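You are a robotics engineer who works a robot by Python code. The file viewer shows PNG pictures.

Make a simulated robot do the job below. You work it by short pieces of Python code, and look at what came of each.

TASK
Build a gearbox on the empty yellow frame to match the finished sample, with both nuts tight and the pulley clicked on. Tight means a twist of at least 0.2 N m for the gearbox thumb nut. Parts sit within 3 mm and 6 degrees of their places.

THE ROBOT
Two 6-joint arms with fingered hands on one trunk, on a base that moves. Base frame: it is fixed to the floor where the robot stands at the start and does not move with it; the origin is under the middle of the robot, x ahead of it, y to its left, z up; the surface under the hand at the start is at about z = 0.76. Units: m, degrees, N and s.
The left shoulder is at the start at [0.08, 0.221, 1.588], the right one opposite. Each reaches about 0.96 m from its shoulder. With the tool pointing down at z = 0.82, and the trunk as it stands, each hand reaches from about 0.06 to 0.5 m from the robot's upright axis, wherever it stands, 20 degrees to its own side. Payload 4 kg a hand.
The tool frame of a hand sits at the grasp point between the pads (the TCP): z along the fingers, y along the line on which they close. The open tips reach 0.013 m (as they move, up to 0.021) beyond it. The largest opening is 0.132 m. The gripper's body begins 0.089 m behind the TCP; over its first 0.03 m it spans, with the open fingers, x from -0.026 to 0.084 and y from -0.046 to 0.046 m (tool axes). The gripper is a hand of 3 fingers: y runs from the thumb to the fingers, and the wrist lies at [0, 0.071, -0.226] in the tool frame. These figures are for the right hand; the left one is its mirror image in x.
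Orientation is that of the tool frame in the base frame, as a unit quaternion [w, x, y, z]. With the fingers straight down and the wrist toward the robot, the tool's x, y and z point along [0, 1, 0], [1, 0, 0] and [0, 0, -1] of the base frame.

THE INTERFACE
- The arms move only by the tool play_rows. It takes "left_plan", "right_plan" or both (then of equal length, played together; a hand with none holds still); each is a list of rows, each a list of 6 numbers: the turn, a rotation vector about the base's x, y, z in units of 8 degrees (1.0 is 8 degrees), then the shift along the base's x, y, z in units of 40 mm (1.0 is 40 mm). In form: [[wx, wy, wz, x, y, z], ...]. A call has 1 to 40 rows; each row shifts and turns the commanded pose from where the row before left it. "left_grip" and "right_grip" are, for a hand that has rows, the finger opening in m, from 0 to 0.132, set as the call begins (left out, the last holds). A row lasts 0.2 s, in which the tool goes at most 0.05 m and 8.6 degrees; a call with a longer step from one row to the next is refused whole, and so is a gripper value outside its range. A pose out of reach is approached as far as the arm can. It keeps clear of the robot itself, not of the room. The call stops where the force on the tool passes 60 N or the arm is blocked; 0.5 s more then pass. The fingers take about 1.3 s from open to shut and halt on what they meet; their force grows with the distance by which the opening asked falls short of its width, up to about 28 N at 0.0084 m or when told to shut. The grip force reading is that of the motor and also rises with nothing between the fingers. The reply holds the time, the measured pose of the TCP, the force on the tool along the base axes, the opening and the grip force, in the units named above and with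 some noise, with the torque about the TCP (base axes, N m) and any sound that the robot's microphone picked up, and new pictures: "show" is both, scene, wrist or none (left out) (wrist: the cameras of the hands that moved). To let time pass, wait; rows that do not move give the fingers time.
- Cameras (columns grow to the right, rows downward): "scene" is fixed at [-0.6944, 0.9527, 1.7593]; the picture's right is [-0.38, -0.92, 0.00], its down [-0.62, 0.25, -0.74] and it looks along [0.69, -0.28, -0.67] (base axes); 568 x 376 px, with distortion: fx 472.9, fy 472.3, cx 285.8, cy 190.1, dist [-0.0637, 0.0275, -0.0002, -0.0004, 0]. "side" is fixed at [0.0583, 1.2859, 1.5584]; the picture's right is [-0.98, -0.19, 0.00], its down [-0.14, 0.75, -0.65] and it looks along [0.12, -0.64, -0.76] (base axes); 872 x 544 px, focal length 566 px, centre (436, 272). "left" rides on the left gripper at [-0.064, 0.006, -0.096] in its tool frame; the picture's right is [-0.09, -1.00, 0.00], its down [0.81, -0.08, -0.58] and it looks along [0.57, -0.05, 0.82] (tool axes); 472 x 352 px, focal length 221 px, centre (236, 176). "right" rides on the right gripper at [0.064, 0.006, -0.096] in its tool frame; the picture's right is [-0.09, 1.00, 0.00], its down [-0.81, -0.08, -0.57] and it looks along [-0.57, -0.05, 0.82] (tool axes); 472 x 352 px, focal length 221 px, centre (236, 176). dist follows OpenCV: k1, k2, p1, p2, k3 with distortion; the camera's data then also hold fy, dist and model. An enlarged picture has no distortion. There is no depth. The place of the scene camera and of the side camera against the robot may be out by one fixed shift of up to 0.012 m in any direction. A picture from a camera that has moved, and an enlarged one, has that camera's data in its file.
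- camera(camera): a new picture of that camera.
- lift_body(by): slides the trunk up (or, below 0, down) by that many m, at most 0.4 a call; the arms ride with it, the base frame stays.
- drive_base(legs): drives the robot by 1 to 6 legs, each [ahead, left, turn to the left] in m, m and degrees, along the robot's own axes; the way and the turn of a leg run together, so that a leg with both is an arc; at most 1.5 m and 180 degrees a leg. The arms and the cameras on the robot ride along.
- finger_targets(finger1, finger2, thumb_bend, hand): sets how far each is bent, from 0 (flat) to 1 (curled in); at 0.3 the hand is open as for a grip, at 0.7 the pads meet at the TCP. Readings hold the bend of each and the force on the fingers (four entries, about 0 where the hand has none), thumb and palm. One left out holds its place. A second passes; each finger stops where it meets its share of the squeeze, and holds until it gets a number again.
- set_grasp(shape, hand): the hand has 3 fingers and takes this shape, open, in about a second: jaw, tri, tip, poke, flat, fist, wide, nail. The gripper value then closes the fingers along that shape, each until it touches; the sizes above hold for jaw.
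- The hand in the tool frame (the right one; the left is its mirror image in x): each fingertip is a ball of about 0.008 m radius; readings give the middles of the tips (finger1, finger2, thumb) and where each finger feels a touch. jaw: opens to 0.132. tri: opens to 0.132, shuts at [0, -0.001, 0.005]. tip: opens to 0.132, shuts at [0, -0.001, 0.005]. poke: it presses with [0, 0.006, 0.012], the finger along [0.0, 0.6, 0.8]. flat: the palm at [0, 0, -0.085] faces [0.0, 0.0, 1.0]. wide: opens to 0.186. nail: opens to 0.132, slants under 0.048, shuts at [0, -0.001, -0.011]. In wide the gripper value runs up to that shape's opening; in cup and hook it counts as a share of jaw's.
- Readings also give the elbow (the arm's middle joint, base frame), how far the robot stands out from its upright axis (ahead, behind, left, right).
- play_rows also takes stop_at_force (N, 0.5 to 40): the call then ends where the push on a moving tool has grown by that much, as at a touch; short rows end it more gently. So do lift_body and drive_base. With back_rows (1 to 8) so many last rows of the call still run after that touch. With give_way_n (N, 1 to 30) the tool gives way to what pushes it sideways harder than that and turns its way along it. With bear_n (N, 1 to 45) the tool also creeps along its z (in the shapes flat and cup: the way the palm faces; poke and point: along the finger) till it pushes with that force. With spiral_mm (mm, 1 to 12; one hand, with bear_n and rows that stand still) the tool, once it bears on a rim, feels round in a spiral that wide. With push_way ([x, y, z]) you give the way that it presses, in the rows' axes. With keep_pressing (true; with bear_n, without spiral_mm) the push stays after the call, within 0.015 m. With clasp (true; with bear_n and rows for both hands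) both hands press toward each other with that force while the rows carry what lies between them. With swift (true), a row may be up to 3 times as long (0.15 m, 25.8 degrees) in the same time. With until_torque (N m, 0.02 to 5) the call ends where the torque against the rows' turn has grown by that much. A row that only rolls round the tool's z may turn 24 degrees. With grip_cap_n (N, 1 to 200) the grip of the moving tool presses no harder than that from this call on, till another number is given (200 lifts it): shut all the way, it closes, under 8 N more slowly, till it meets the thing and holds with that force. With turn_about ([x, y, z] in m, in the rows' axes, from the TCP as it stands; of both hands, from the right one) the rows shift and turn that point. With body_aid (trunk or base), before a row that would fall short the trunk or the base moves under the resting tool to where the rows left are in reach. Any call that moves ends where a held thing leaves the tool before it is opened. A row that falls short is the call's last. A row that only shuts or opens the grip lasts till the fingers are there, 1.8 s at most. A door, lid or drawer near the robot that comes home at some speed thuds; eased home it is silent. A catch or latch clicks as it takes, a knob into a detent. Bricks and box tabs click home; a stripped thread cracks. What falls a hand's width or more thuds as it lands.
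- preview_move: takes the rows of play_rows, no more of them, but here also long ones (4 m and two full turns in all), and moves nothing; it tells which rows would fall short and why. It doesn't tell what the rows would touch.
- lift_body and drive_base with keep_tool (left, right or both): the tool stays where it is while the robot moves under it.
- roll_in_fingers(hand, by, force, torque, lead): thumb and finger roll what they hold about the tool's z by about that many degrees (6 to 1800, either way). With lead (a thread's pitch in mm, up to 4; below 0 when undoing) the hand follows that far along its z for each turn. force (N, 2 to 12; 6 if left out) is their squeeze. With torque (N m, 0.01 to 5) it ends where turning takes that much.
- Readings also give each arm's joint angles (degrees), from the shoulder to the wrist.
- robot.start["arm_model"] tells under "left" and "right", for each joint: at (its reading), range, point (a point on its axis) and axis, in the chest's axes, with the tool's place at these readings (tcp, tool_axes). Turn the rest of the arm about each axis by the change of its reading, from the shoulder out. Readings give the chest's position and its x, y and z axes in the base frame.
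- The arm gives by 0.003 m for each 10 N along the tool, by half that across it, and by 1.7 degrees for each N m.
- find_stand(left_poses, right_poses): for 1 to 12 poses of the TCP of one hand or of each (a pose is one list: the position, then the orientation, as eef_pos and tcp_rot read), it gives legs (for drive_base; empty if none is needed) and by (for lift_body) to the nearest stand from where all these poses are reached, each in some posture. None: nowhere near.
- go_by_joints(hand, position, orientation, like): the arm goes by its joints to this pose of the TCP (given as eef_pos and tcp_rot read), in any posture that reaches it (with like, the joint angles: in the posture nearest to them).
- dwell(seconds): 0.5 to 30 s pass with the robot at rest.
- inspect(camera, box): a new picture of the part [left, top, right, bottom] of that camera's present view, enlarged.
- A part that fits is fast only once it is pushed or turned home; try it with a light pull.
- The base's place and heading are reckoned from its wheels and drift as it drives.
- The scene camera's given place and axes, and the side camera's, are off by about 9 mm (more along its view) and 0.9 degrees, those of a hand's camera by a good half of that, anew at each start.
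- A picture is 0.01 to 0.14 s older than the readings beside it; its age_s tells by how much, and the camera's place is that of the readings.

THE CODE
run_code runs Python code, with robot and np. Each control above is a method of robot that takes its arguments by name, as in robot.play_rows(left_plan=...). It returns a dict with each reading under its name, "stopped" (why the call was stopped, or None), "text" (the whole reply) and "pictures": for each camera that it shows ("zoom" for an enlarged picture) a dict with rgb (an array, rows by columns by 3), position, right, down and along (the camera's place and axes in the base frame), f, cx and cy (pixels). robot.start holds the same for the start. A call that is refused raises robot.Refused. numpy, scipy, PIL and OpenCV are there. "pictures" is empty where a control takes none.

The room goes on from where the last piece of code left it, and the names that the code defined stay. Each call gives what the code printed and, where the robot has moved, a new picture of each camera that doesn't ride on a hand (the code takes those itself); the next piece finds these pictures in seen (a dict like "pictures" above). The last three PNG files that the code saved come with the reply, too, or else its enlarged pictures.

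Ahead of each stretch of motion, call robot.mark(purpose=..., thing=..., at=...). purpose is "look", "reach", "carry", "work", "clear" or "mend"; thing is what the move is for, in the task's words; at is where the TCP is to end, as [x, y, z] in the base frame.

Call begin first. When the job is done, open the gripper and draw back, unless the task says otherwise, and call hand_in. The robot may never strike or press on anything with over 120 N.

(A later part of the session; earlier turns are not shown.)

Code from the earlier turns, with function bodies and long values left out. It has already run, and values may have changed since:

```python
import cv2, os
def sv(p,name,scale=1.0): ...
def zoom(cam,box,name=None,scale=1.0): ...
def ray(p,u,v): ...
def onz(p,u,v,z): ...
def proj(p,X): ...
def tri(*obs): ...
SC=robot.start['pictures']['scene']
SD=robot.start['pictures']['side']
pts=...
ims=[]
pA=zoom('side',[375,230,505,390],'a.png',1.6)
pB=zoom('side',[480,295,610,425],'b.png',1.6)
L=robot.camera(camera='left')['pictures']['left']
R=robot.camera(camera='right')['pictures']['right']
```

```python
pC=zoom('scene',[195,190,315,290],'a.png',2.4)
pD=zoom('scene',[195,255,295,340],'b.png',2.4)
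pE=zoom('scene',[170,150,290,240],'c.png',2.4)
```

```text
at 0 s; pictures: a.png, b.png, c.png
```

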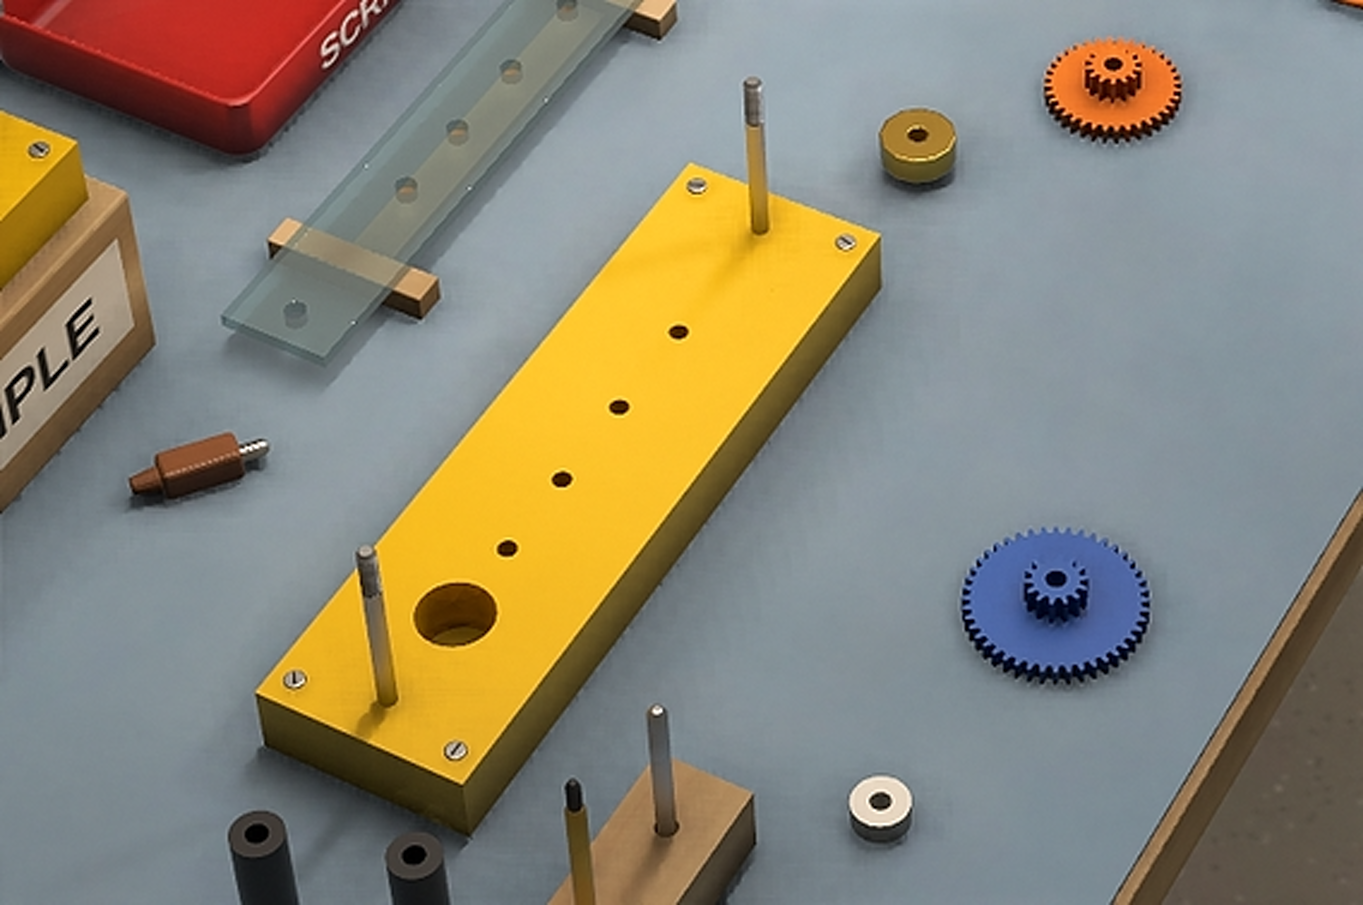

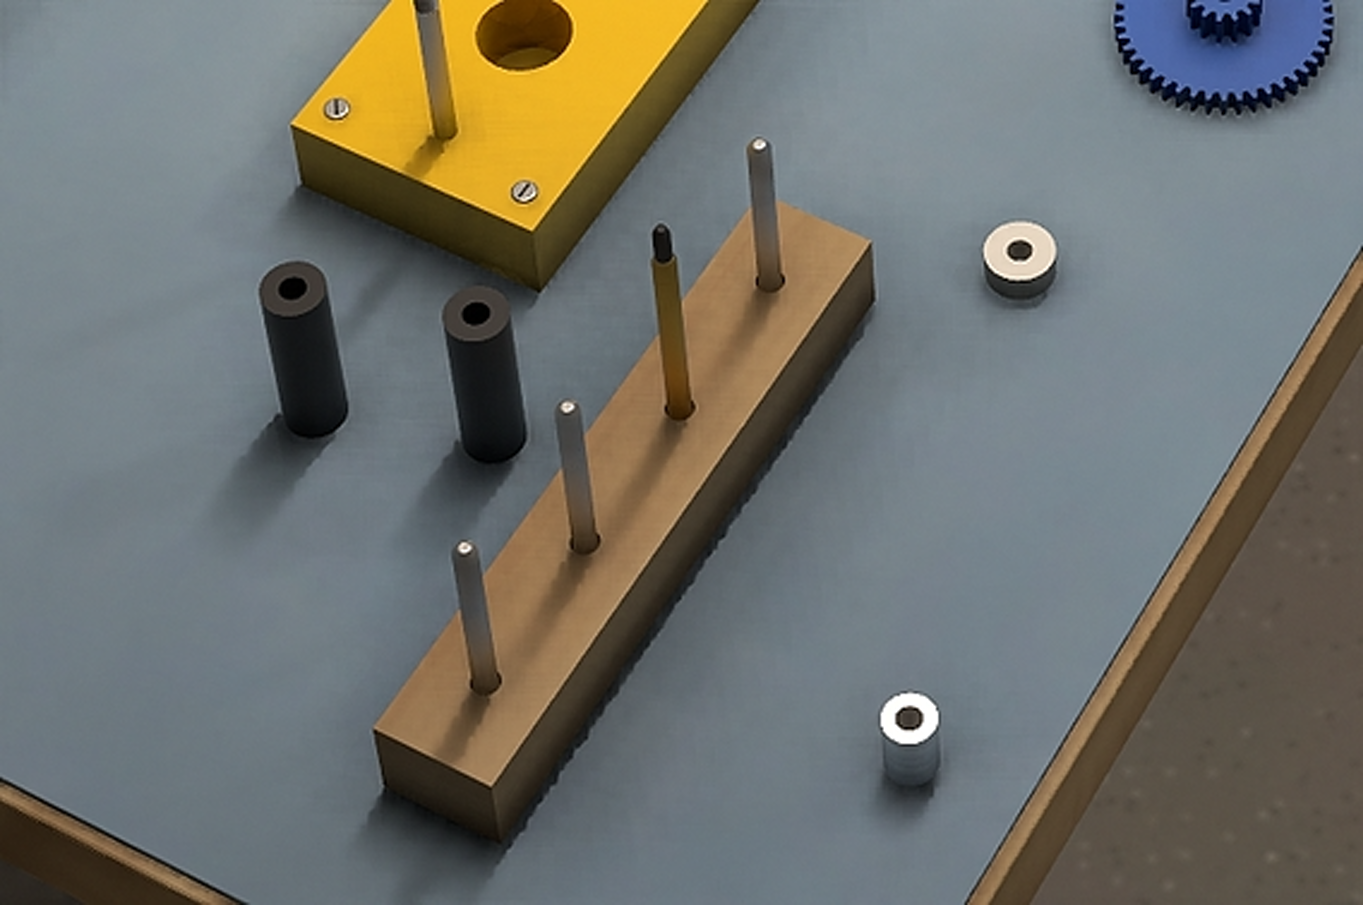

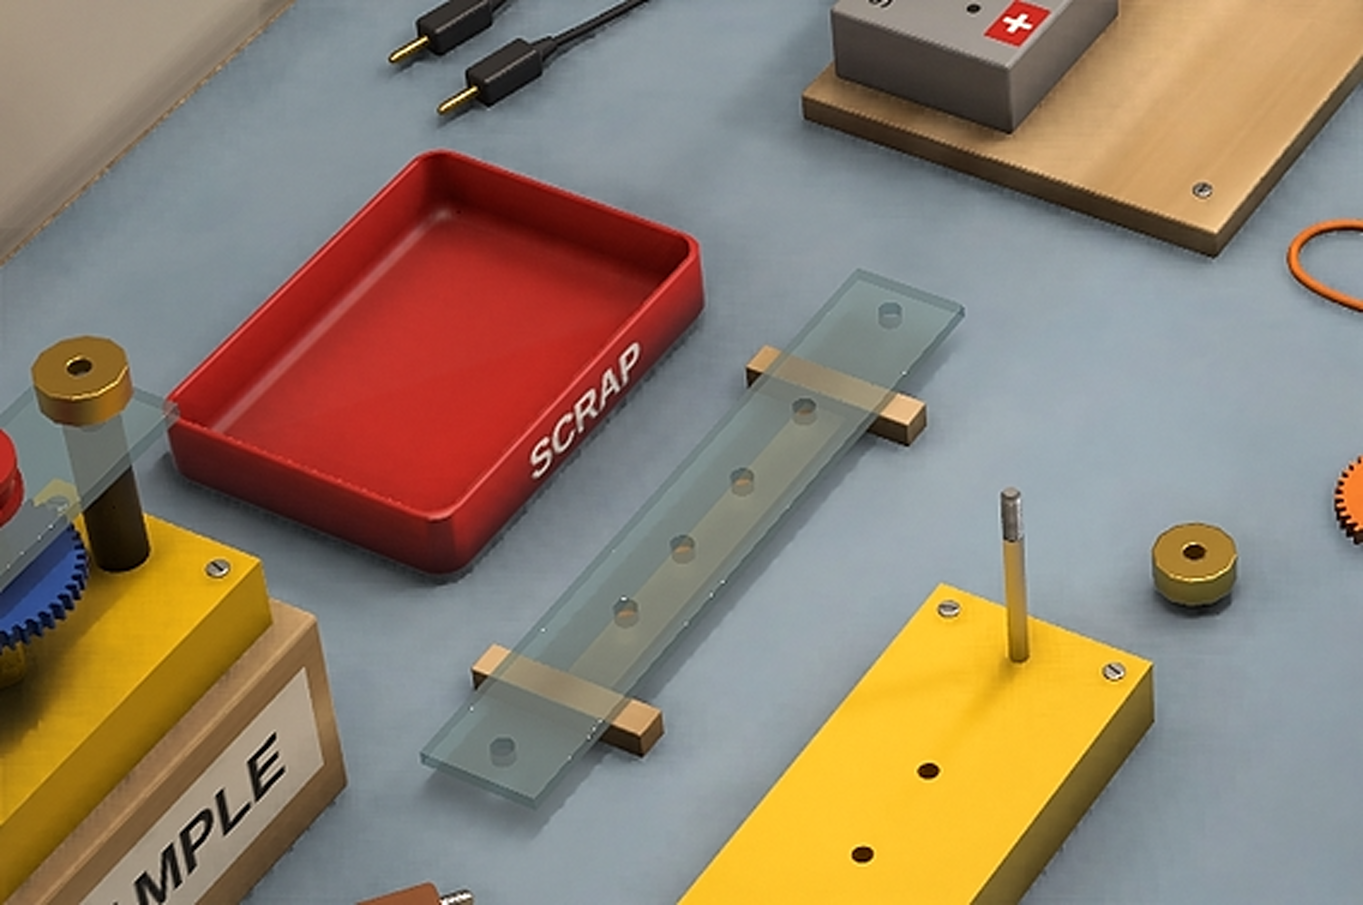

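```python
from scipy.spatial.transform import Rotation as Rot
from scipy.optimize import least_squares
from scipy import ndimage as ndi
def nxy(p,u,v,s=1.0):
    u/=s;v/=s
    x=(u-p['cx'])/p['f']; y=(v-p['cy'])/p.get('fy',p['f'])
    if 'dist' in p:
        K=np.array([[p['f'],0,p['cx']],[0,p['fy'],p['cy']],[0,0,1]])
        x,y=cv2.undistortPoints(np.array([[[u,v]]],float),K,np.array(p['dist']))[0,0]
    return np.array([x,y])
BASE={'side':SD,'scene':SC,'left':L,'right':R}
def n2pix(cam,xy):
    p=BASE[cam]; return proj(p,np.array(p['position'])+np.array(p['right'])*xy[0]+np.array(p['down'])*xy[1]+np.array(p['along']))
def crop(cam,xy,half,out=240,ang=None):
    # a crop of +-half (normalised units) round xy, as its own pinhole picture
    c=n2pix(cam,xy); f=BASE[cam]['f']; H,W=BASE[cam]['rgb'].shape[:2]
    hp=max(half*f*1.15,H/14)
    box=[max(0,c[0]-hp),max(0,c[1]-hp),min(W,c[0]+hp+1),min(H,c[1]+hp+1)]
    p=zoom(cam,box)
    F=out/2/half; cx=out/2-F*xy[0]; cy=out/2-F*xy[1]; k=p['f']/F
    M=np.array([[k,0,p['cx']+k*(0.5-cx)-0.5],[0,k,p['cy']+k*(0.5-cy)-0.5]])
    im=cv2.warpAffine(p['rgb'],M,(out,out),flags=cv2.INTER_CUBIC|cv2.WARP_INVERSE_MAP)
    q=dict(p);q.update(rgb=im,f=F,cx=cx,cy=cy);q.pop('fy',None);q.pop('dist',None); return q
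def mosaic(ims,name,cols=6,labels=None):
    ims=[i.copy() for i in ims]
    if labels:
        for i,l in zip(ims,labels): cv2.putText(i,str(l),(3,14),cv2.FONT_HERSHEY_SIMPLEX,0.5,(255,0,255),1,cv2.LINE_AA)
    while len(ims)%cols: ims.append(np.zeros_like(ims[0]))
    sv(np.vstack([np.hstack(ims[i:i+cols]) for i in range(0,len(ims),cols)]),name)
def edgefit(im,c0,rmin,rmax,n=72,it=3):
    # strongest closed edge round c0, as an ellipse
    g=cv2.GaussianBlur(im.astype(np.float32),(0,0),1.5); c=np.array(c0,float); e=None
    for k in range(it):
        P=[]
        for a in np.linspace(0,2*np.pi,n,endpoint=False):
            d=np.array([np.cos(a),np.sin(a)])
            if e is None: rr=np.arange(rmin,rmax,0.5)
            else:
                t=a-np.radians(e[2]); r0=1/np.sqrt((np.cos(t)/(e[1][0]/2))**2+(np.sin(t)/(e[1][1]/2))**2); rr=np.arange(max(1,r0-5),r0+5,0.25)
            pts=c+rr[:,None]*d
            v=np.stack([ndi.map_coordinates(g[...,ch],[pts[:,1]-0.5,pts[:,0]-0.5],order=1,mode='nearest') for ch in range(3)],1)
            gr=np.linalg.norm(np.gradient(v,axis=0),axis=1); gr=ndi.gaussian_filter1d(gr,2)
            P.append(pts[np.argmax(gr)])
        P=np.array(P,np.float32); keep=np.ones(len(P),bool)
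        for j in range(5):
            e=cv2.fitEllipse(P[keep]); d=P-np.array(e[0]); t=np.radians(e[2])
            x=d@[np.cos(t),np.sin(t)];y=d@[-np.sin(t),np.cos(t)]
            res=np.abs(np.sqrt((x/(e[1][0]/2))**2+(y/(e[1][1]/2))**2)-1)*np.mean(e[1])/2
            keep=res<max(np.percentile(res,70),0.6)
        c=np.array(e[0])
    return e
def drawell(im,e,col=(0,255,0)):
    cv2.ellipse(im,(int((e[0][0]-.5)*16),int((e[0][1]-.5)*16)),(int(e[1][0]*8),int(e[1][1]*8)),e[2],0,360,col,1,cv2.LINE_AA,4)
OB={'side':{},'scene':{}}
def add(cam,p,s,d):
    for k,(u,v) in d.items(): OB[cam][k]=nxy(p,u,v,s)
add('side',pA,1.6,dict(h4=(584,298),h3=(638,377),h2=(690,453),h1=(741,527),hm=(789,597),fs1=(424,206),fs2=(576,144),fs3=(947,665),fs4=(780,747),stB=(501,51),stA=(861,560),nutA=(469,52),blue=(1019,204),fc1=(391,199),fc2=(585,121),fc3=(987,679),fc4=(772,783),Spul=(76,636)))
add('side',pB,1.6,dict(collar=(554,88),s1=(547,126),sb=(663,216),s2=(765,397),s3=(884,545),pil1=(506,455),pil2=(380,585),sp2=(1031,384),rc3=(960,713),rc4=(845,776)))
add('scene',pC,2.4,dict(h4=(678,332),h3=(619,407),h2=(562,479),h1=(507,548),hm=(455,614),fs1=(697,186),fs2=(845,242),fs3=(455,750),fs4=(294,679),stB=(752,81),stA=(366,550),nutA=(918,134),orange=(1113,64),blue=(1056,579),fc1=(691,163),fc2=(881,234),fc3=(464,784),fc4=(256,694)))
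add('scene',pD,2.4,dict(s1=(760,144),sb=(661,228),s2=(568,407),s3=(465,547),collar=(1020,250),sp2=(909,718),pil1=(476,313),pil2=(292,288),rc3=(493,786),rc4=(373,731)))
add('side',SD,1,dict(white=(450,459),orange=(404,213),green=(399.5,157),nutB=(176.5,232),pulley=(333.5,89),sp5=(333.3,107),sp3=(316.5,495),sp4=(250.5,409),SnA=(381,460),SnB=(312,321)))
add('scene',SC,1,dict(white=(163,290),green=(344.5,175),nutB=(222,135),pulley=(370.5,124),sp5=(352,131),Spul=(157,196),SnA=(114,240),SnB=(170,186),sp4=(144,208),motor=(373,95)))
for cam in OB:
    ims=[];lab=[]
    for k in ['white','orange','green','blue','nutA','nutB','pulley','sp5','sp3','sp4','SnA','SnB','Spul','motor']:
        if k in OB[cam]:
            q=crop(cam,OB[cam][k],0.015,200); im=q['rgb'].copy(); cv2.drawMarker(im,(100,100),(0,255,255),cv2.MARKER_CROSS,8); ims.append(im);lab.append(k)
    mosaic(ims,cam+'.png',7,lab)
```

```text
at 0 s; pictures: side.png, scene.png
```

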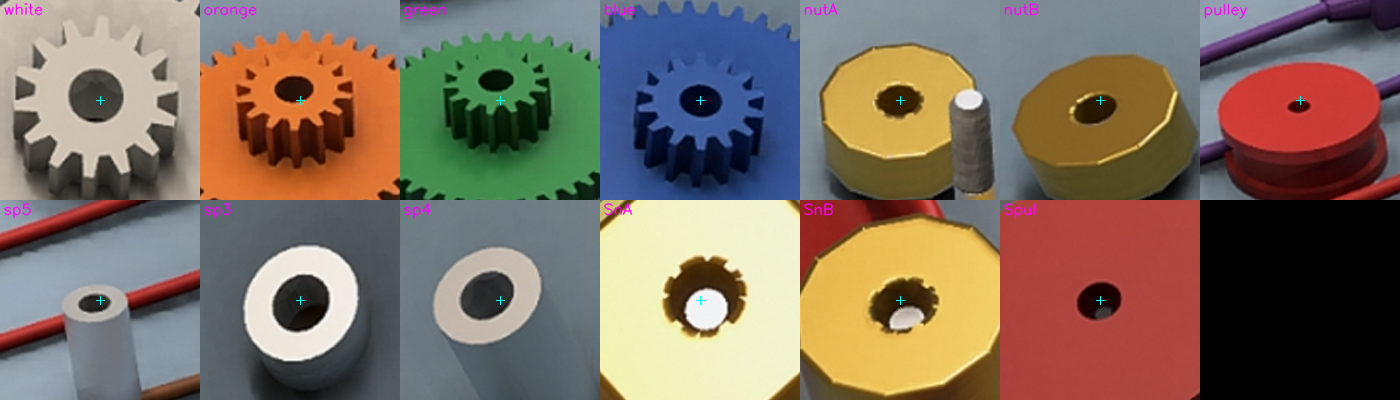

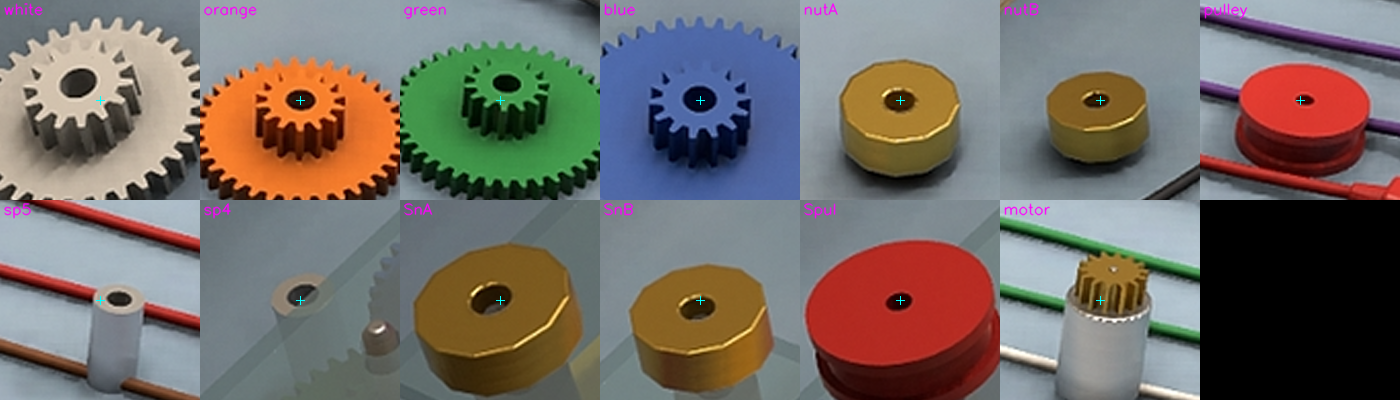

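```python
def nudge(cam,d,half=0.015,out=200):
    for k,(u,v) in d.items(): OB[cam][k]=OB[cam][k]+(np.array([u%out,v%out])-out/2)*half/(out/2)
nudge('side',dict(white=(96,96),orange=(294,89),green=(496,80),blue=(701,101),nutA=(899,101),nutB=(1094,108),pulley=(1299,105),sp5=(95,304),sp3=(301,303),sp4=(487,296),SnA=(705,297),SnB=(903,305),Spul=(1099,301)))
nudge('scene',dict(white=(78,83),orange=(300,99),green=(507,83),blue=(700,99),nutA=(899,99),nutB=(1096,100),pulley=(1305,100),sp5=(119,298),sp4=(303,296),SnA=(490,299),SnB=(696,306),Spul=(899,301),motor=(1113,269)))
ELL={}
for cam in OB:
    ims=[];lab=[]
    for k in ['h1','h2','h3','h4','hm','white','orange','green','blue','pulley','sp5','sp3','sp4','sp2','collar','pil1','pil2','Spul','fs1','fs2','fs3','fs4','stA','stB','s1','s2','s3','sb']:
        if k in OB[cam]:
            half=0.02 if k=='hm' else 0.008
            q=crop(cam,OB[cam][k],half,200); im=q['rgb'].copy()
            if k[:2] not in('fs','st','s1','s2','s3','sb'):
                e=edgefit(im,(100,100),*((30,90) if k=='hm' else (8,62 if k in('sp3',) else 52 if k[0]=='h' or k in('white','sp4','sp2','blue') else 44)))
                drawell(im,e); ELL[cam,k]=(e,half); new=nxy(q,*e[0])
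                if np.linalg.norm(np.array(e[0])-100)<8: OB[cam][k]=new
                else: print('kept',cam,k)
            cv2.drawMarker(im,(100,100),(0,255,255),cv2.MARKER_CROSS,8); ims.append(im);lab.append(k)
    mosaic(ims,cam+'.png',7,lab)
```

```text
kept scene sp4
at 0 s; pictures: side.png, scene.png
```

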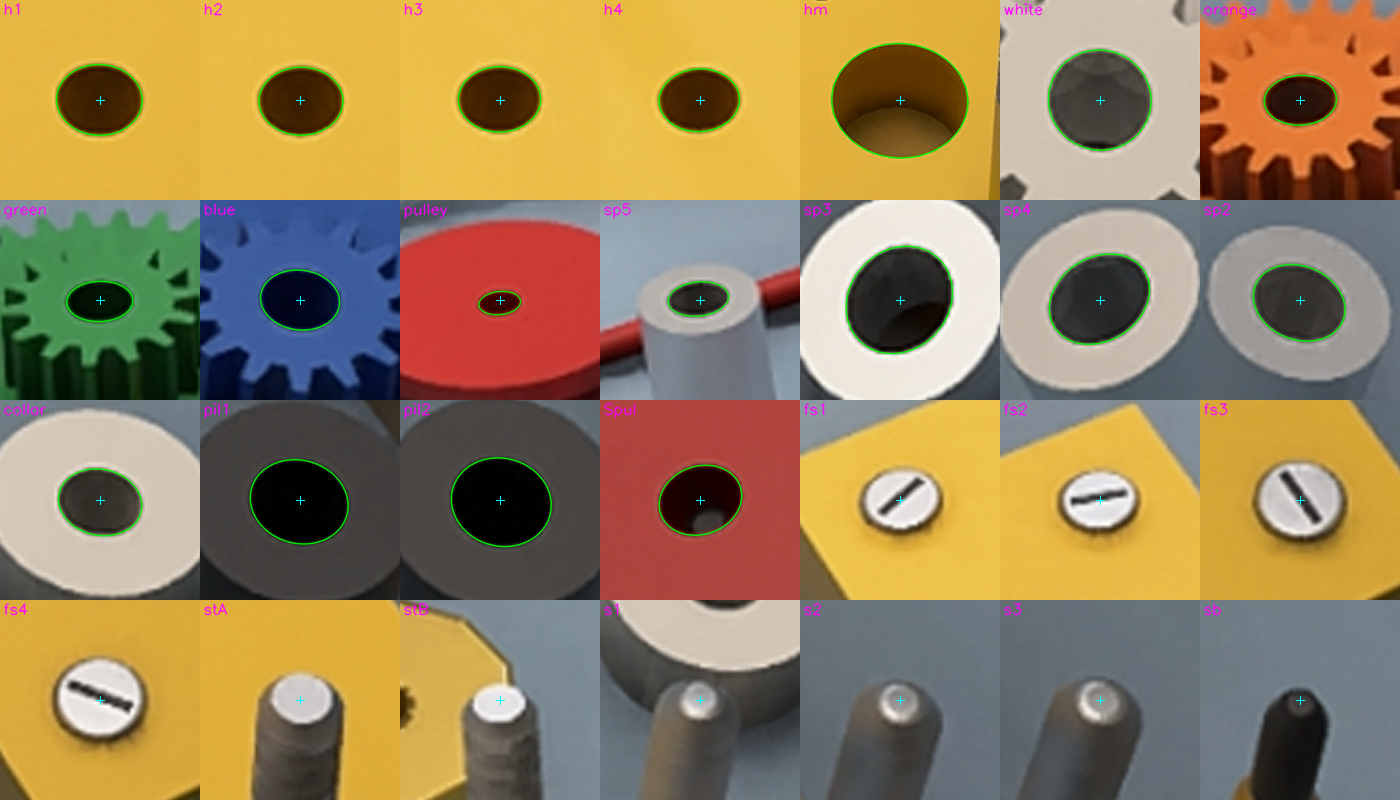

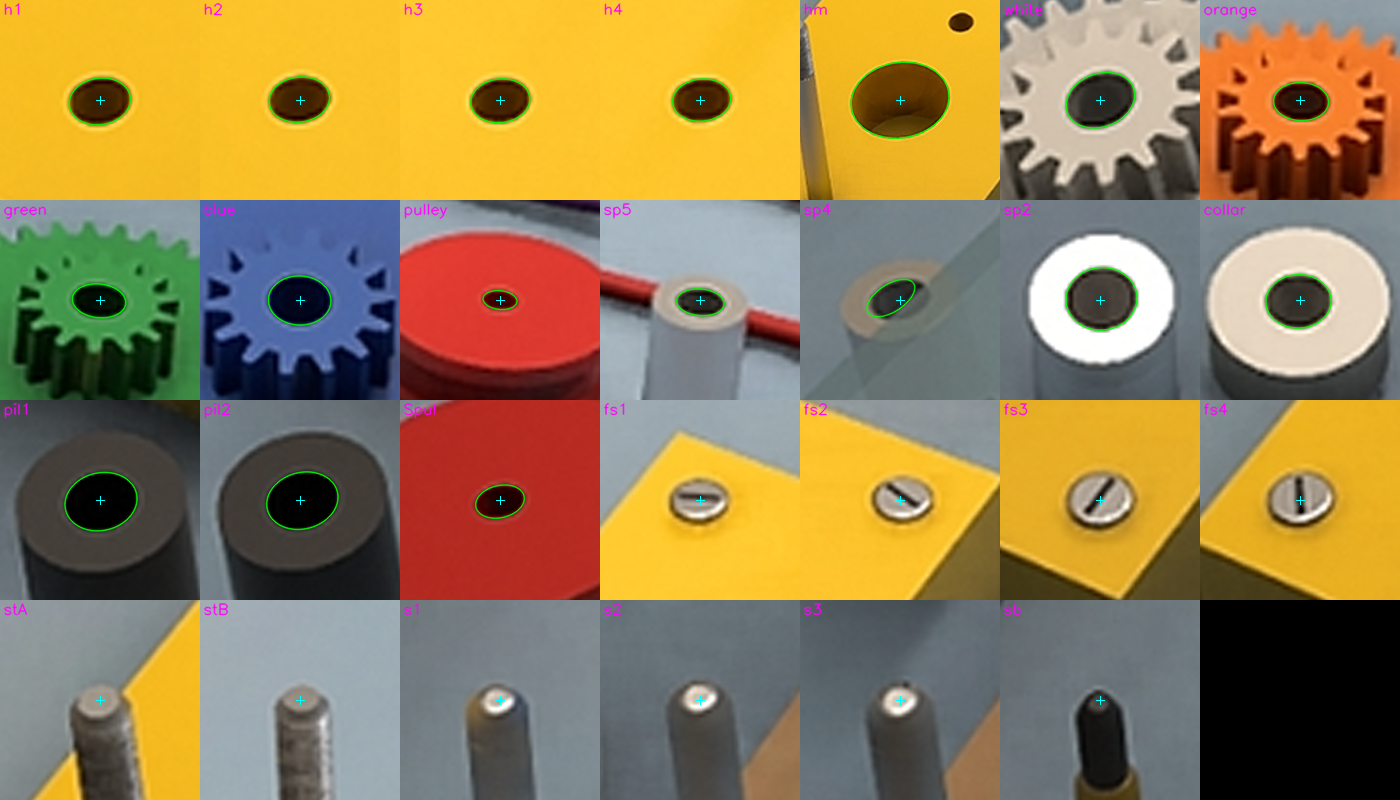

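```python
nudge('side',dict(fs1=(1101-1000+0,500),fs2=(99,498),fs3=(100,497),fs4=(100,697),stA=(301,699),stB=(499,704),s1=(701,701),s2=(899,703),s3=(1099,702),sb=(1301,703)),0.008)
nudge('scene',dict(fs1=(698,498),fs2=(902,496),fs3=(1101,497),fs4=(1301,496),stA=(99,701),stB=(302,700),s1=(497,699),s2=(699,697),s3=(899,700),sb=(1099,701)),0.008)
def T2(cam): 
    P={}
    return P
P0={}
for k in OB['side']:
    if k in OB['scene']:
        P0[k]=tri((SD,*n2pix('side',OB['side'][k])),(SC,*n2pix('scene',OB['scene'][k])))[0]
P0['motor']=onz(SC,*n2pix('scene',OB['scene']['motor']),0.805)
def tonorm(p,X):
    d=np.array(X)-np.array(p['position']); z=d@p['along']; return np.array([d@p['right']/z,d@p['down']/z])
ims=[];lab=[];HO={}
for cam,ks in (('left',['nutA','nutB','orange','h4','fs1','fs2','stB','fs3','SnB','Spul','sp4','white']),('right',['pulley','motor'])):
    for k in ks:
        xy=tonorm(BASE[cam],P0[k]); q=crop(cam,xy,0.06,240); HO[cam,k]=q; ims.append(q['rgb']); lab.append(k)
mosaic(ims,'a.png',5,lab)
```

```text
at 0 s; pictures: a.png
```

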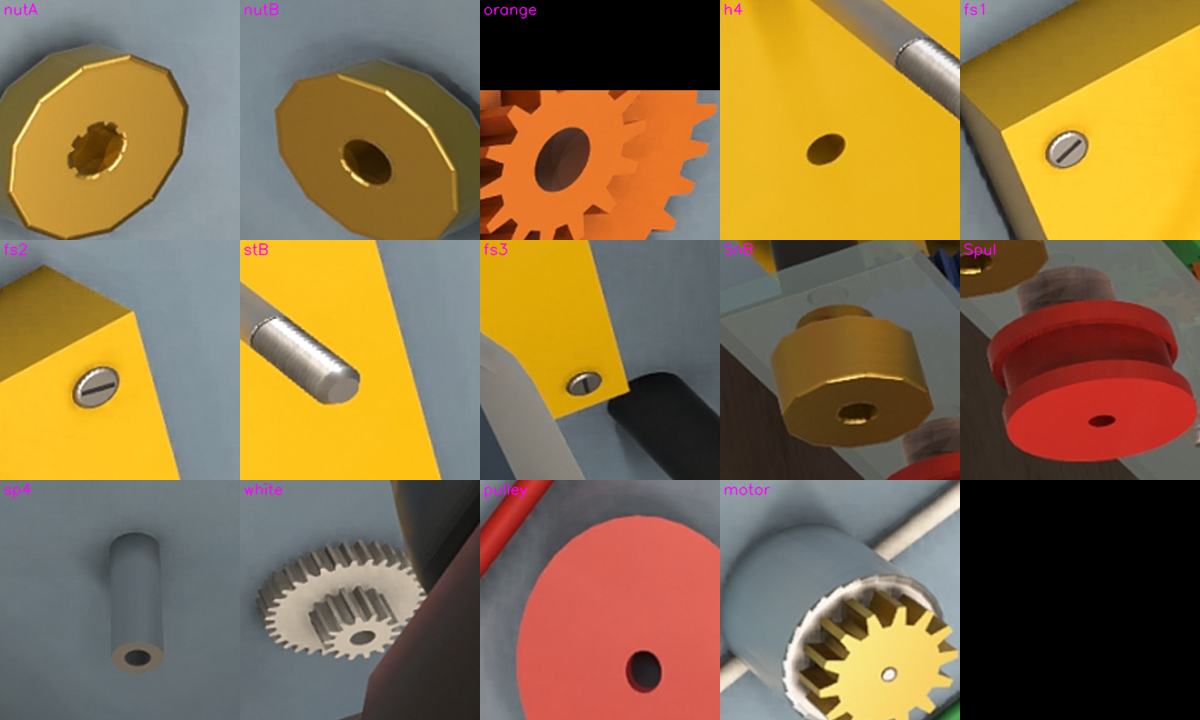

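```python
hpts={('left','nutA'):(98,150),('left','nutB'):(366,162),('left','orange'):(562,159),('left','h4'):(826,149),('left','fs1'):(1067,150),('left','fs2'):(96,388),('left','stB'):(341,388),('left','fs3'):(585,385),('left','SnB'):(857,413),('left','Spul'):(1102,421),('left','sp4'):(138,658),('left','white'):(362,638),('right','pulley'):(644,672),('right','motor'):(889,674)}
def camRT(p): 
    Rm=np.array([p['right'],p['down'],p['along']]).T; U,S,Vt=np.linalg.svd(Rm); return U@Vt,np.array(p['position'],float)
OBS=[] # cam, stand, view id, R, t, name, xy, sigma
for cam in ('side','scene'):
    Rm,t=camRT(BASE[cam])
    for k,xy in OB[cam].items(): OBS.append(dict(cam=cam,st=0,view=None,R=Rm,t=t,k=k,xy=xy,s=(0.00012 if k[:2] not in('fc','rc') else 0.0004)))
for (cam,k),(u,v) in hpts.items():
    q=HO[cam,k]; Rm,t=camRT(BASE[cam]); OBS.append(dict(cam=cam,st=0,view=cam+'0',R=Rm,t=t,k=k,xy=nxy(q,u%240,v%240),s=0.0007))
P0['sp3']=onz(SD,*n2pix('side',OB['side']['sp3']),0.772)
PT={k:v.copy() for k,v in P0.items()}
CAL={c:np.zeros(6) for c in ('side','scene','left','right')}
STAND={0:np.zeros(3)}
VIEW={}
LEVEL=[['h1','h2','h3','h4','hm','fc1','fc2','fc3','fc4'],['fs1','fs2','fs3','fs4'],['white','orange','green','blue'],['nutA','nutB'],['s1','s2','s3'],['pil1','pil2'],['stA','stB'],['SnA','SnB']]
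EXTRA=[]
def stT(s):
    a=s[2]; return np.array([[np.cos(a),-np.sin(a),0],[np.sin(a),np.cos(a),0],[0,0,1]]),np.array([s[0],s[1],0])
def truecam(cam,Rm,t,st,cal=None,stand=None,dv=None):
    c=(cal or CAL)[cam]; t2=t+Rm@c[3:]; R2=Rm@Rot.from_rotvec(c[:3]).as_matrix()
    if dv is not None: t2=t2+dv[3:]; R2=Rot.from_rotvec(dv[:3]).as_matrix()@R2
    if cam in('left','right'):
        A,b=stT((stand or STAND)[st]); R2=A@R2; t2=A@t2+b
    return R2,t2
def BA(verbose=True):
    from collections import Counter
    cnt=Counter(o['k'] for o in OBS); ks=[k for k in cnt if cnt[k]>=2]
    cams=list(CAL); sts=[s for s in STAND if s!=0]; vs=sorted({o['view'] for o in OBS if o['view']})
    x0=np.concatenate([CAL[c] for c in cams]+[STAND[s] for s in sts]+[VIEW.get(v,np.zeros(6)) for v in vs]+[PT[k] for k in ks])
    def un(x):
        i=0;cal={};stand={0:np.zeros(3)};view={};pt={}
        for c in cams: cal[c]=x[i:i+6];i+=6
        for s in sts: stand[s]=x[i:i+3];i+=3
        for v in vs: view[v]=x[i:i+6];i+=6
        for k in ks: pt[k]=x[i:i+3];i+=3
        return cal,stand,view,pt
    use=[o for o in OBS if o['k'] in ks]
    def res(x):
        cal,stand,view,pt=un(x); r=[]; cache={}
        for o in use:
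            key=(o['cam'],o['view'])
            if key not in cache: cache[key]=truecam(o['cam'],o['R'],o['t'],o['st'],cal,stand,view.get(o['view']))
            R2,t2=cache[key]; d=R2.T@(pt[o['k']]-t2); r+=list((d[:2]/d[2]-o['xy'])/o['s'])
        for c in cams:
            fx=c in('side','scene'); r+=list(cal[c][:3]/np.radians(0.6 if fx else 0.35))+list(cal[c][3:]/(0.008 if fx else 0.003))
        for s in sts: r+=list(stand[s]/[0.03,0.03,0.05])
        for v in vs: r+=list(view[v][:3]/np.radians(0.08))+list(view[v][3:]/0.0003)
        for g in LEVEL:
            g=[k for k in g if k in pt]; z=np.array([pt[k][2] for k in g]); r+=list((z-z.mean())/0.00015)
        for f in EXTRA: r+=list(np.atleast_1d(f(cal,stand,pt)))
        return np.array(r)
    s=least_squares(res,x0,loss='soft_l1',f_scale=2.0,x_scale=0.001,max_nfev=40)
    cal,stand,view,pt=un(s.x); CAL.update(cal);STAND.update(stand);VIEW.update(view);PT.update(pt)
    r=res(s.x)[:2*len(use)].reshape(-1,2)
    if verbose:
        print('rms',np.sqrt((r**2).mean()).round(2),[(o['cam'],o['view'],o['k'],e.round(1).tolist()) for o,e in zip(use,r) if np.abs(e).max()>2.5])
        for c in cams: print(c,np.degrees(CAL[c][:3]).round(2),(CAL[c][3:]*1000).round(1))
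        for st in sts: print('stand',st,STAND[st][:2]*1000,np.degrees(STAND[st][2]))
    return s
s=BA()
for k,v in PT.items(): print(k,v)
d=PT['h4']-PT['h1']; print(np.degrees(np.arctan2(d[1],d[0])))
ch=['stA','hm','h1','h2','h3','h4','stB']; print([round(1000*np.linalg.norm((PT[a]-PT[b])[:2]),2) for a,b in zip(ch,ch[1:])])
```

```text
rms 0.38 []
side [-0.02 -0.19  0.11] [3.2 3.9 5.2]
scene [-0.14 -0.1   0.34] [ 3.  -5.6 -8.8]
left [0.37 0.19 0.17] [-1.4 -1.8 -0.7]
right [ 0.17 -0.12  0.08] [-0.8 -1.7 -1.2]
h4 [0.2029 0.6799 0.7838]
h3 [0.1797 0.7079 0.7838]
h2 [0.1581 0.7341 0.7838]
h1 [0.138  0.7583 0.7838]
hm [0.1196 0.7806 0.7838]
fs1 [0.2624 0.6522 0.785 ]
fs2 [0.2191 0.6162 0.785 ]
fs3 [0.0704 0.7959 0.785 ]
fs4 [0.1138 0.8318 0.785 ]
stB [0.2363 0.6394 0.85  ]
stA [0.0966 0.8084 0.8501]
nutA [0.267  0.5717 0.7742]
blue [0.0703 0.6061 0.7739]
fc1 [0.2742 0.6501 0.7838]
fc2 [0.2184 0.6043 0.7838]
fc3 [0.0583 0.7976 0.7838]
fc4 [0.114  0.8435 0.7838]
Spul [0.272  0.9197 0.9316]
collar [0.0184 0.6845 0.767 ]
s1 [0.0223 0.7483 0.8358]
sb [-0.0047  0.7809  0.8522]
s2 [-0.0314  0.8133  0.8357]
s3 [-0.0584  0.8459  0.8357]
pil1 [0.022  0.8211 0.8078]
pil2 [0.046  0.8593 0.8078]
sp2 [-0.1009  0.7589  0.7764]
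rc3 [-0.0848  0.8526  0.7824]
rc4 [-0.0604  0.873   0.7823]
white [0.0979 0.9725 0.7739]
orange [0.2733 0.4963 0.7739]
green [0.3224 0.3238 0.7739]
nutB [0.69   0.6319 0.7742]
pulley [0.5436 0.0971 0.7718]
sp5 [0.5146 0.1885 0.7838]
sp4 [0.3979 0.9599 0.7916]
SnA [0.1655 1.0484 0.9242]
SnB [0.3053 0.8795 0.9243]
motor [ 0.7017 -0.0062  0.7962]
sp3 [0.2682 1.0535 0.772 ]
-50.409898550768304
[np.float64(36.06), np.float64(28.93), np.float64(31.5), np.float64(33.9), np.float64(36.44), np.float64(52.44)]
at 0 s; pictures: none, as the robot has not moved
```

```python
ang=np.arctan2(*(PT['stB']-PT['stA'])[[1,0]]); U=np.array([np.cos(ang),np.sin(ang),0]); V=np.array([-U[1],U[0],0]); Z=np.array([0,0,1.])
print(np.degrees(ang))
for k,v in PT.items(): print(k,round(v@U,4),round(v@V,4),round(v[2],4))
def tcam(q,cam,st=0,view=None):
    Rm,t=camRT(q); R2,t2=truecam(cam,Rm,t,st,dv=VIEW.get(view)); o=dict(q); o.update(position=t2,right=R2[:,0],down=R2[:,1],along=R2[:,2]); return o
def circ(im,q,c,r,col=(0,255,0),s=1,n=60):
    P=np.array([proj(q,np.array(c)+r*np.array([np.cos(a),np.sin(a),0]))*s-0.5 for a in np.linspace(0,2*np.pi,n)])
    cv2.polylines(im,[(P*16).astype(np.int32)],True,col,1,cv2.LINE_AA,4)
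sd=tcam(SD,'side');sc=tcam(SC,'scene')
for n,uv in dict(c1=(650,403),e=(303,2),b1=(137,205),b2=(232,540),e2=(330,544)).items(): X=onz(sd,*uv,0.76); print(n,X@U,X@V)
q=tcam(zoom('scene',[105,180,195,265]),'scene'); im=cv2.resize(q['rgb'],None,fx=2.5,fy=2.5,interpolation=cv2.INTER_CUBIC)
a,b=PT['SnA'],PT['SnB']; e=(b-a)/np.linalg.norm(b-a); print('sample',np.linalg.norm(b-a),np.linalg.norm(PT['stA']-PT['stB']), (PT['Spul']-a)@e,(PT['h4']-PT['stA'])@U)
z0=a[2]-0.014-0.004-0.048
for k,h,r in zip(['h1','h2','h3','h4'],[0.009,0.0165,0.024,0.0315],[0.0216,0.024,0.0264,0.0288]):
    c=a+e*((PT[k]-PT['stA'])@U); circ(im,q,[c[0],c[1],z0+h+0.005],r,s=2.5); circ(im,q,[c[0],c[1],z0],0.006,(255,0,255),s=2.5)
circ(im,q,[a[0],a[1],z0],0.008,(255,0,255),s=2.5)
c=a+e*((PT['hm']-PT['stA'])@U); circ(im,q,[c[0],c[1],z0],0.012,(255,0,255),s=2.5); circ(im,q,[c[0],c[1],z0+0.018],0.0096,(0,255,255),s=2.5)
sv(im,'a.png')
```

```text
-50.409818963587725
h4 -0.3946 0.5896 0.7838
h3 -0.431 0.5896 0.7838
h2 -0.4649 0.5897 0.7838
h1 -0.4964 0.5896 0.7838
hm -0.5254 0.5897 0.7838
fs1 -0.3354 0.6178 0.785
fs2 -0.3352 0.5615 0.785
fs3 -0.5685 0.5615 0.785
fs4 -0.5685 0.6178 0.785
stB -0.3422 0.5896 0.85
stA -0.5614 0.5896 0.8501
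nutA -0.2704 0.57 0.7742
blue -0.4223 0.4404 0.7739
fc1 -0.3263 0.6256 0.7838
fc2 -0.3265 0.5534 0.7838
fc3 -0.5775 0.5533 0.7838
fc4 -0.5774 0.6254 0.7838
Spul -0.5354 0.7958 0.9316
collar -0.5157 0.4504 0.767
s1 -0.5625 0.4941 0.8358
sb -0.6047 0.4941 0.8522
s2 -0.6468 0.4941 0.8357
s3 -0.689 0.4941 0.8357
pil1 -0.6187 0.5402 0.8078
pil2 -0.6329 0.5831 0.8078
sp2 -0.6491 0.4059 0.7764
rc3 -0.7111 0.478 0.7824
rc4 -0.7113 0.5098 0.7823
white -0.6871 0.6952 0.7739
orange -0.2083 0.5269 0.7739
green -0.044 0.4548 0.7739
nutB -0.0472 0.9344 0.7742
pulley 0.2716 0.4808 0.7718
sp5 0.1827 0.5166 0.7838
sp4 -0.4862 0.9184 0.7916
SnA -0.7024 0.7957 0.9242
SnB -0.4832 0.7958 0.9243
motor 0.452 0.5367 0.7962
sp3 -0.641 0.878 0.772
c1 -0.7549621553838134 0.38042455451550455
e 0.7912488962993811 0.3716241891238323
b1 0.08878759129407814 0.9881234957087709
b2 -0.6391222553426374 0.9961194419566087
e2 -0.7058330841558389 0.8854252101600624
sample 0.21919960616481438 0.21926235977882233 0.1670728292740377 0.16682438186714452
at 0 s; pictures: a.png
```

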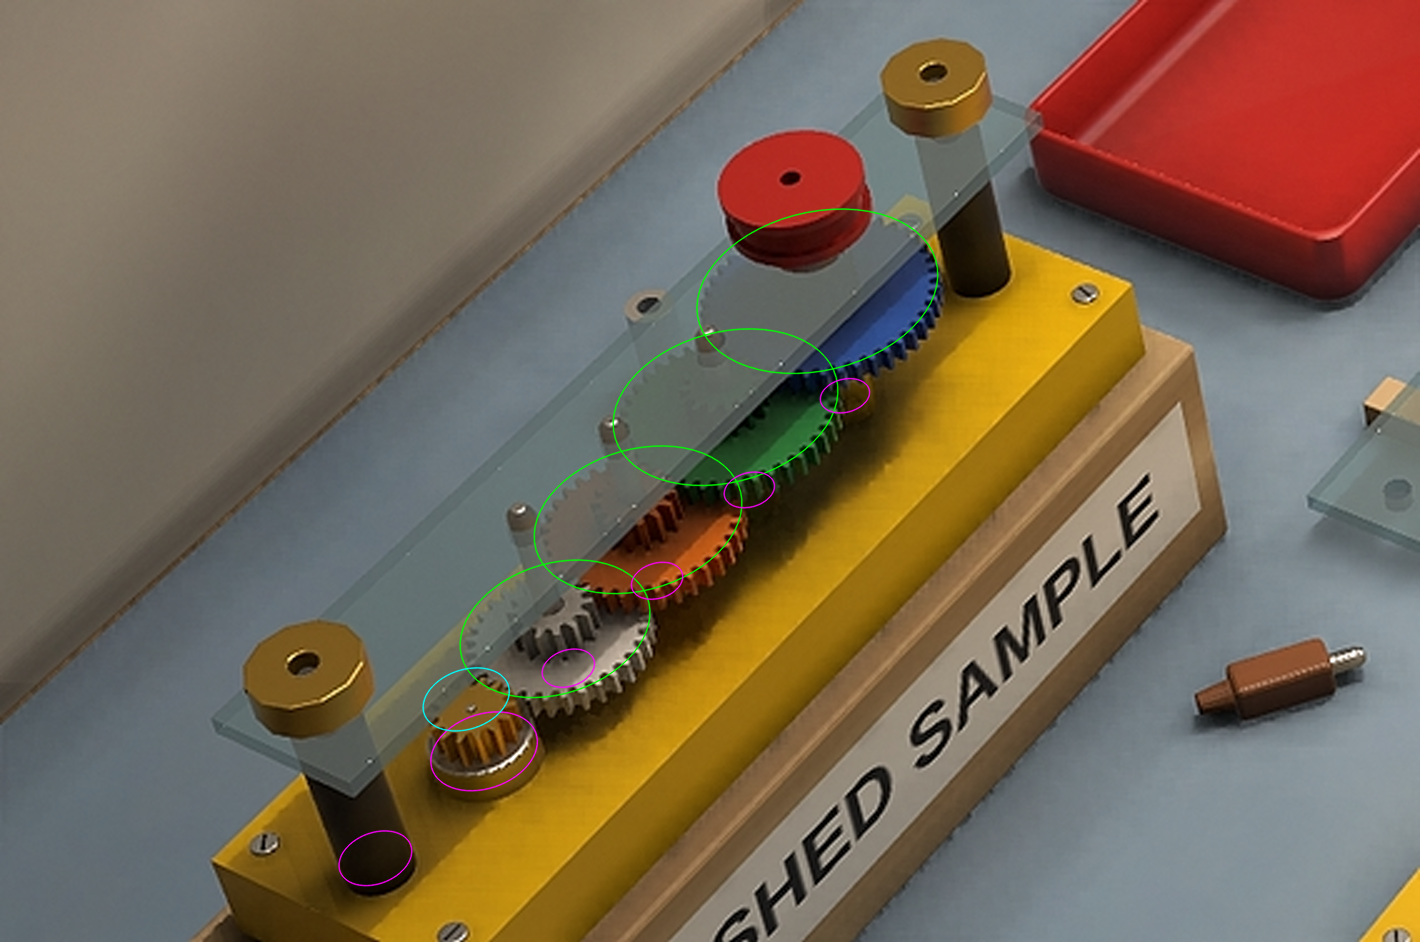

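```python
def tq(p,cam): return tcam(p,cam)
def T(*obs): return tri(*[(tcam(p,c),u/s,v/s) for p,c,s,u,v in obs])
def uvz(X): return np.array([X@U,X@V,X[2]])
def W(u,v,z): return u*U+v*V+z*Z
for n,o in dict(fb3=((pB,'side',1.6,343,456),(pD,'scene',2.4,539,290)),fb4=((pB,'side',1.6,84,581),(pD,'scene',2.4,301,184)),rb4=((pB,'side',1.6,830,821),(pD,'scene',2.4,385,788)),
  pl1=((pA,'side',1.6,297,560),(pE,'scene',2.4,502,746)),pl2=((pA,'side',1.6,212,410),(pE,'scene',2.4,625,607)),pl6=((pA,'side',1.6,34,97),(pE,'scene',2.4,889,311))).items():
    X,r=T(*o); print(n,uvz(X),r)
ims=[];lab=[]
G={'Ss3':W(-0.7095,0.7676,0.8555),'Ss4':W(-0.7095,0.8239,0.8555),'Ss2':W(-0.476,0.7676,0.8555),'Ssh1':W(-0.6374,0.7957,0.912),'Ssh2':W(-0.6059,0.7957,0.912),'fb3':W(-0.5775,0.5533,0.758)}
QQ={}
for cam,b in(('side',sd),('scene',sc)):
    for k,X in G.items():
        q=crop(cam,tonorm(b,X),0.012,230);QQ[cam,k]=q;ims.append(q['rgb']);lab.append(k)
mosaic(ims,'a.png',6,lab)
pP=zoom('side',[295,232,395,350],'b.png',1.6)
```

```text
fb3 [-0.5778  0.5538  0.7598] [0.0003, 0.0003]
fb4 [-0.5776  0.6257  0.7601] [0.0002, 0.0002]
rb4 [-0.7115  0.5092  0.7595] [0.0004, 0.0004]
pl1 [-0.4359  0.7101  0.7742] [0.0001, 0.0001]
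pl2 [-0.371   0.7101  0.7743] [0.0001, 0.0001]
pl6 [-0.2169  0.7102  0.7738] [0.0002, 0.0002]
at 0 s; pictures: a.png, b.png
```

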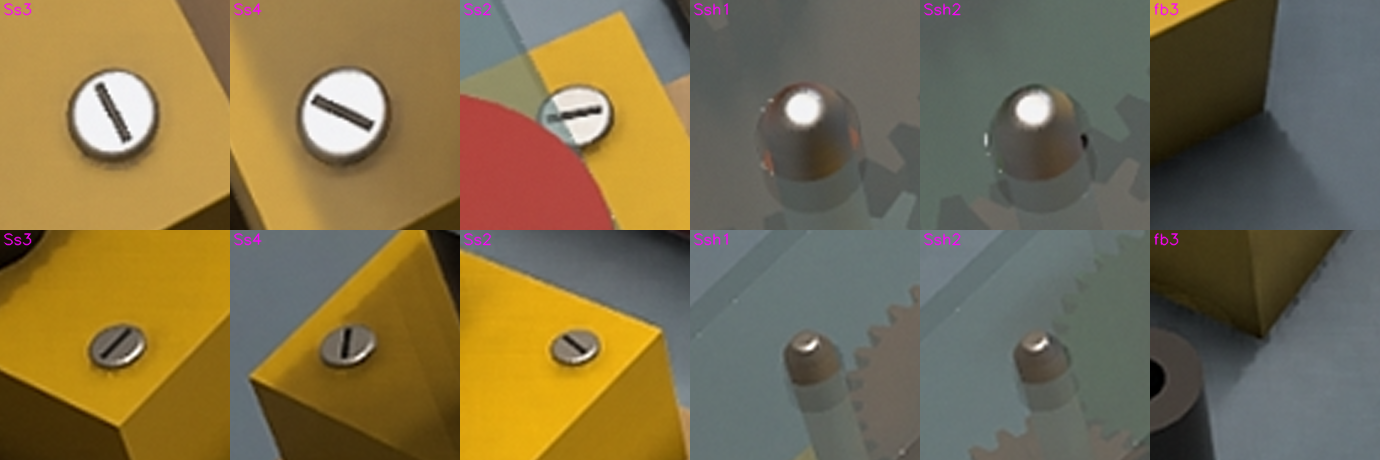

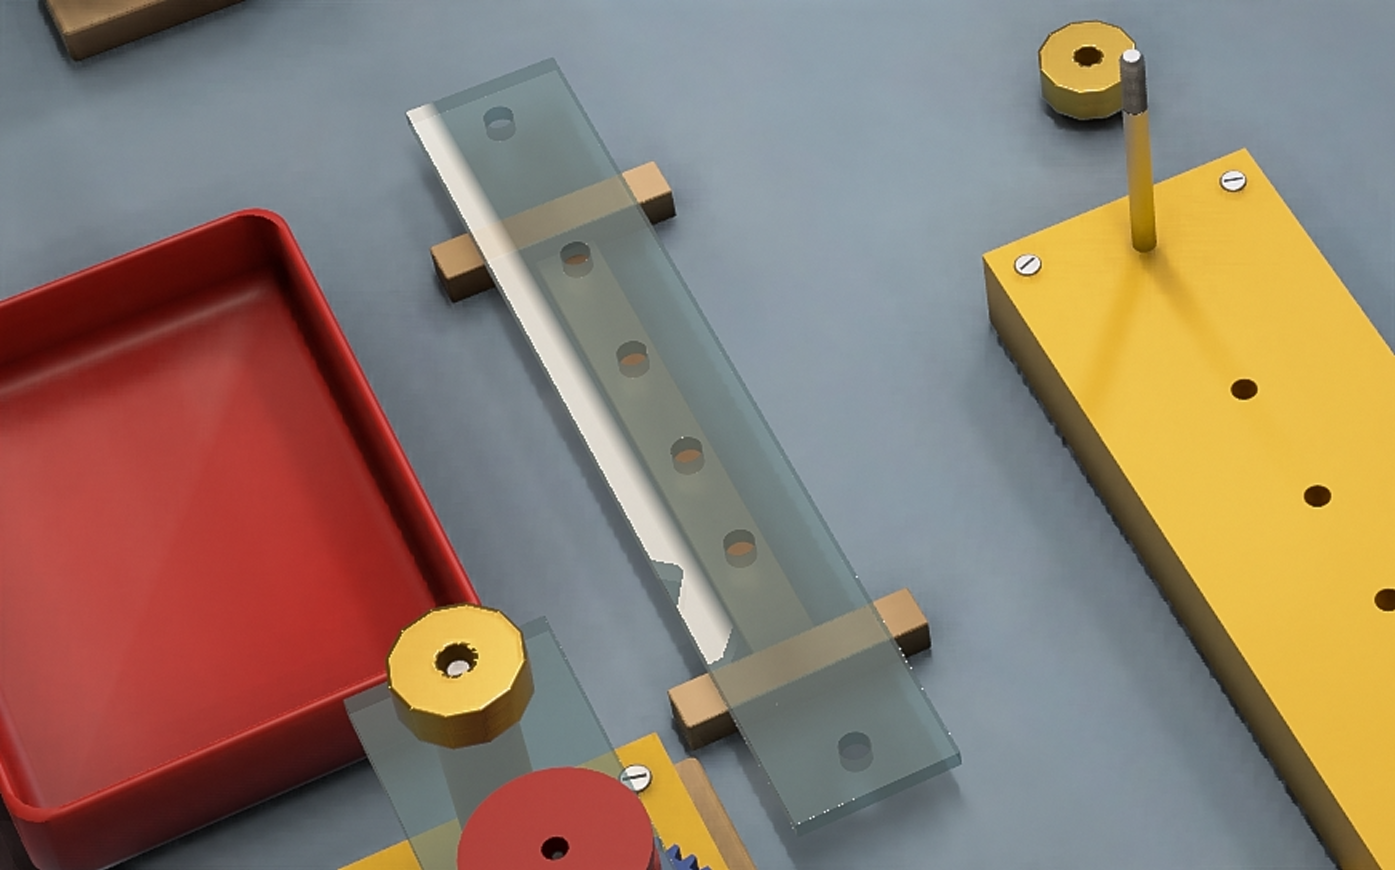

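```python
def TQ(k,a,b,out=230): 
    X,r=T((QQ['side',k],'side',1,a[0]%out,a[1]%out),(QQ['scene',k],'scene',1,b[0]%out,b[1]%out)); print(k,uvz(X),r); return X
TQ('Ss3',(113,112),(117,344));TQ('Ss4',(343,113),(347,344));TQ('Ss2',(575,113),(575,345));TQ('Ssh1',(803,106),(806,341));TQ('Ssh2',(1033,106),(1037,341));TQ('fb3',(1266,110),(1262,338))
ims=[];lab=[]
G={'Sp3':W(-0.7165,0.7777,0.908),'Sp4':W(-0.7165,0.8137,0.908),'Sp2':W(-0.469,0.7777,0.908),'Smot':W(-0.6664,0.7957,0.872),'SnA':W(-0.7024,0.7957,0.912)}
for cam,b in(('side',sd),('scene',sc)):
    for k,X in G.items():
        q=crop(cam,tonorm(b,X),0.016,280);QQ[cam,k]=q;ims.append(q['rgb']);lab.append(k)
mosaic(ims,'a.png',5,lab)
lt=tcam(L,'left',0,'left0')
q=crop('left',tonorm(lt,W(-0.51,0.7957,0.9)),0.16,900); sv(q,'b.png'); qL=q
```

```text
Ss3 [-0.7092  0.7676  0.8553] [0.0, 0.0]
Ss4 [-0.7092  0.824   0.8553] [0.0, 0.0]
Ss2 [-0.476   0.7675  0.8556] [0.0001, 0.0001]
Ssh1 [-0.6371  0.7956  0.9125] [0.0001, 0.0001]
Ssh2 [-0.6055  0.7956  0.9124] [0.0001, 0.0001]
fb3 [-0.5777  0.5535  0.7595] [0.0001, 0.0001]
at 0 s; pictures: a.png, b.png
```

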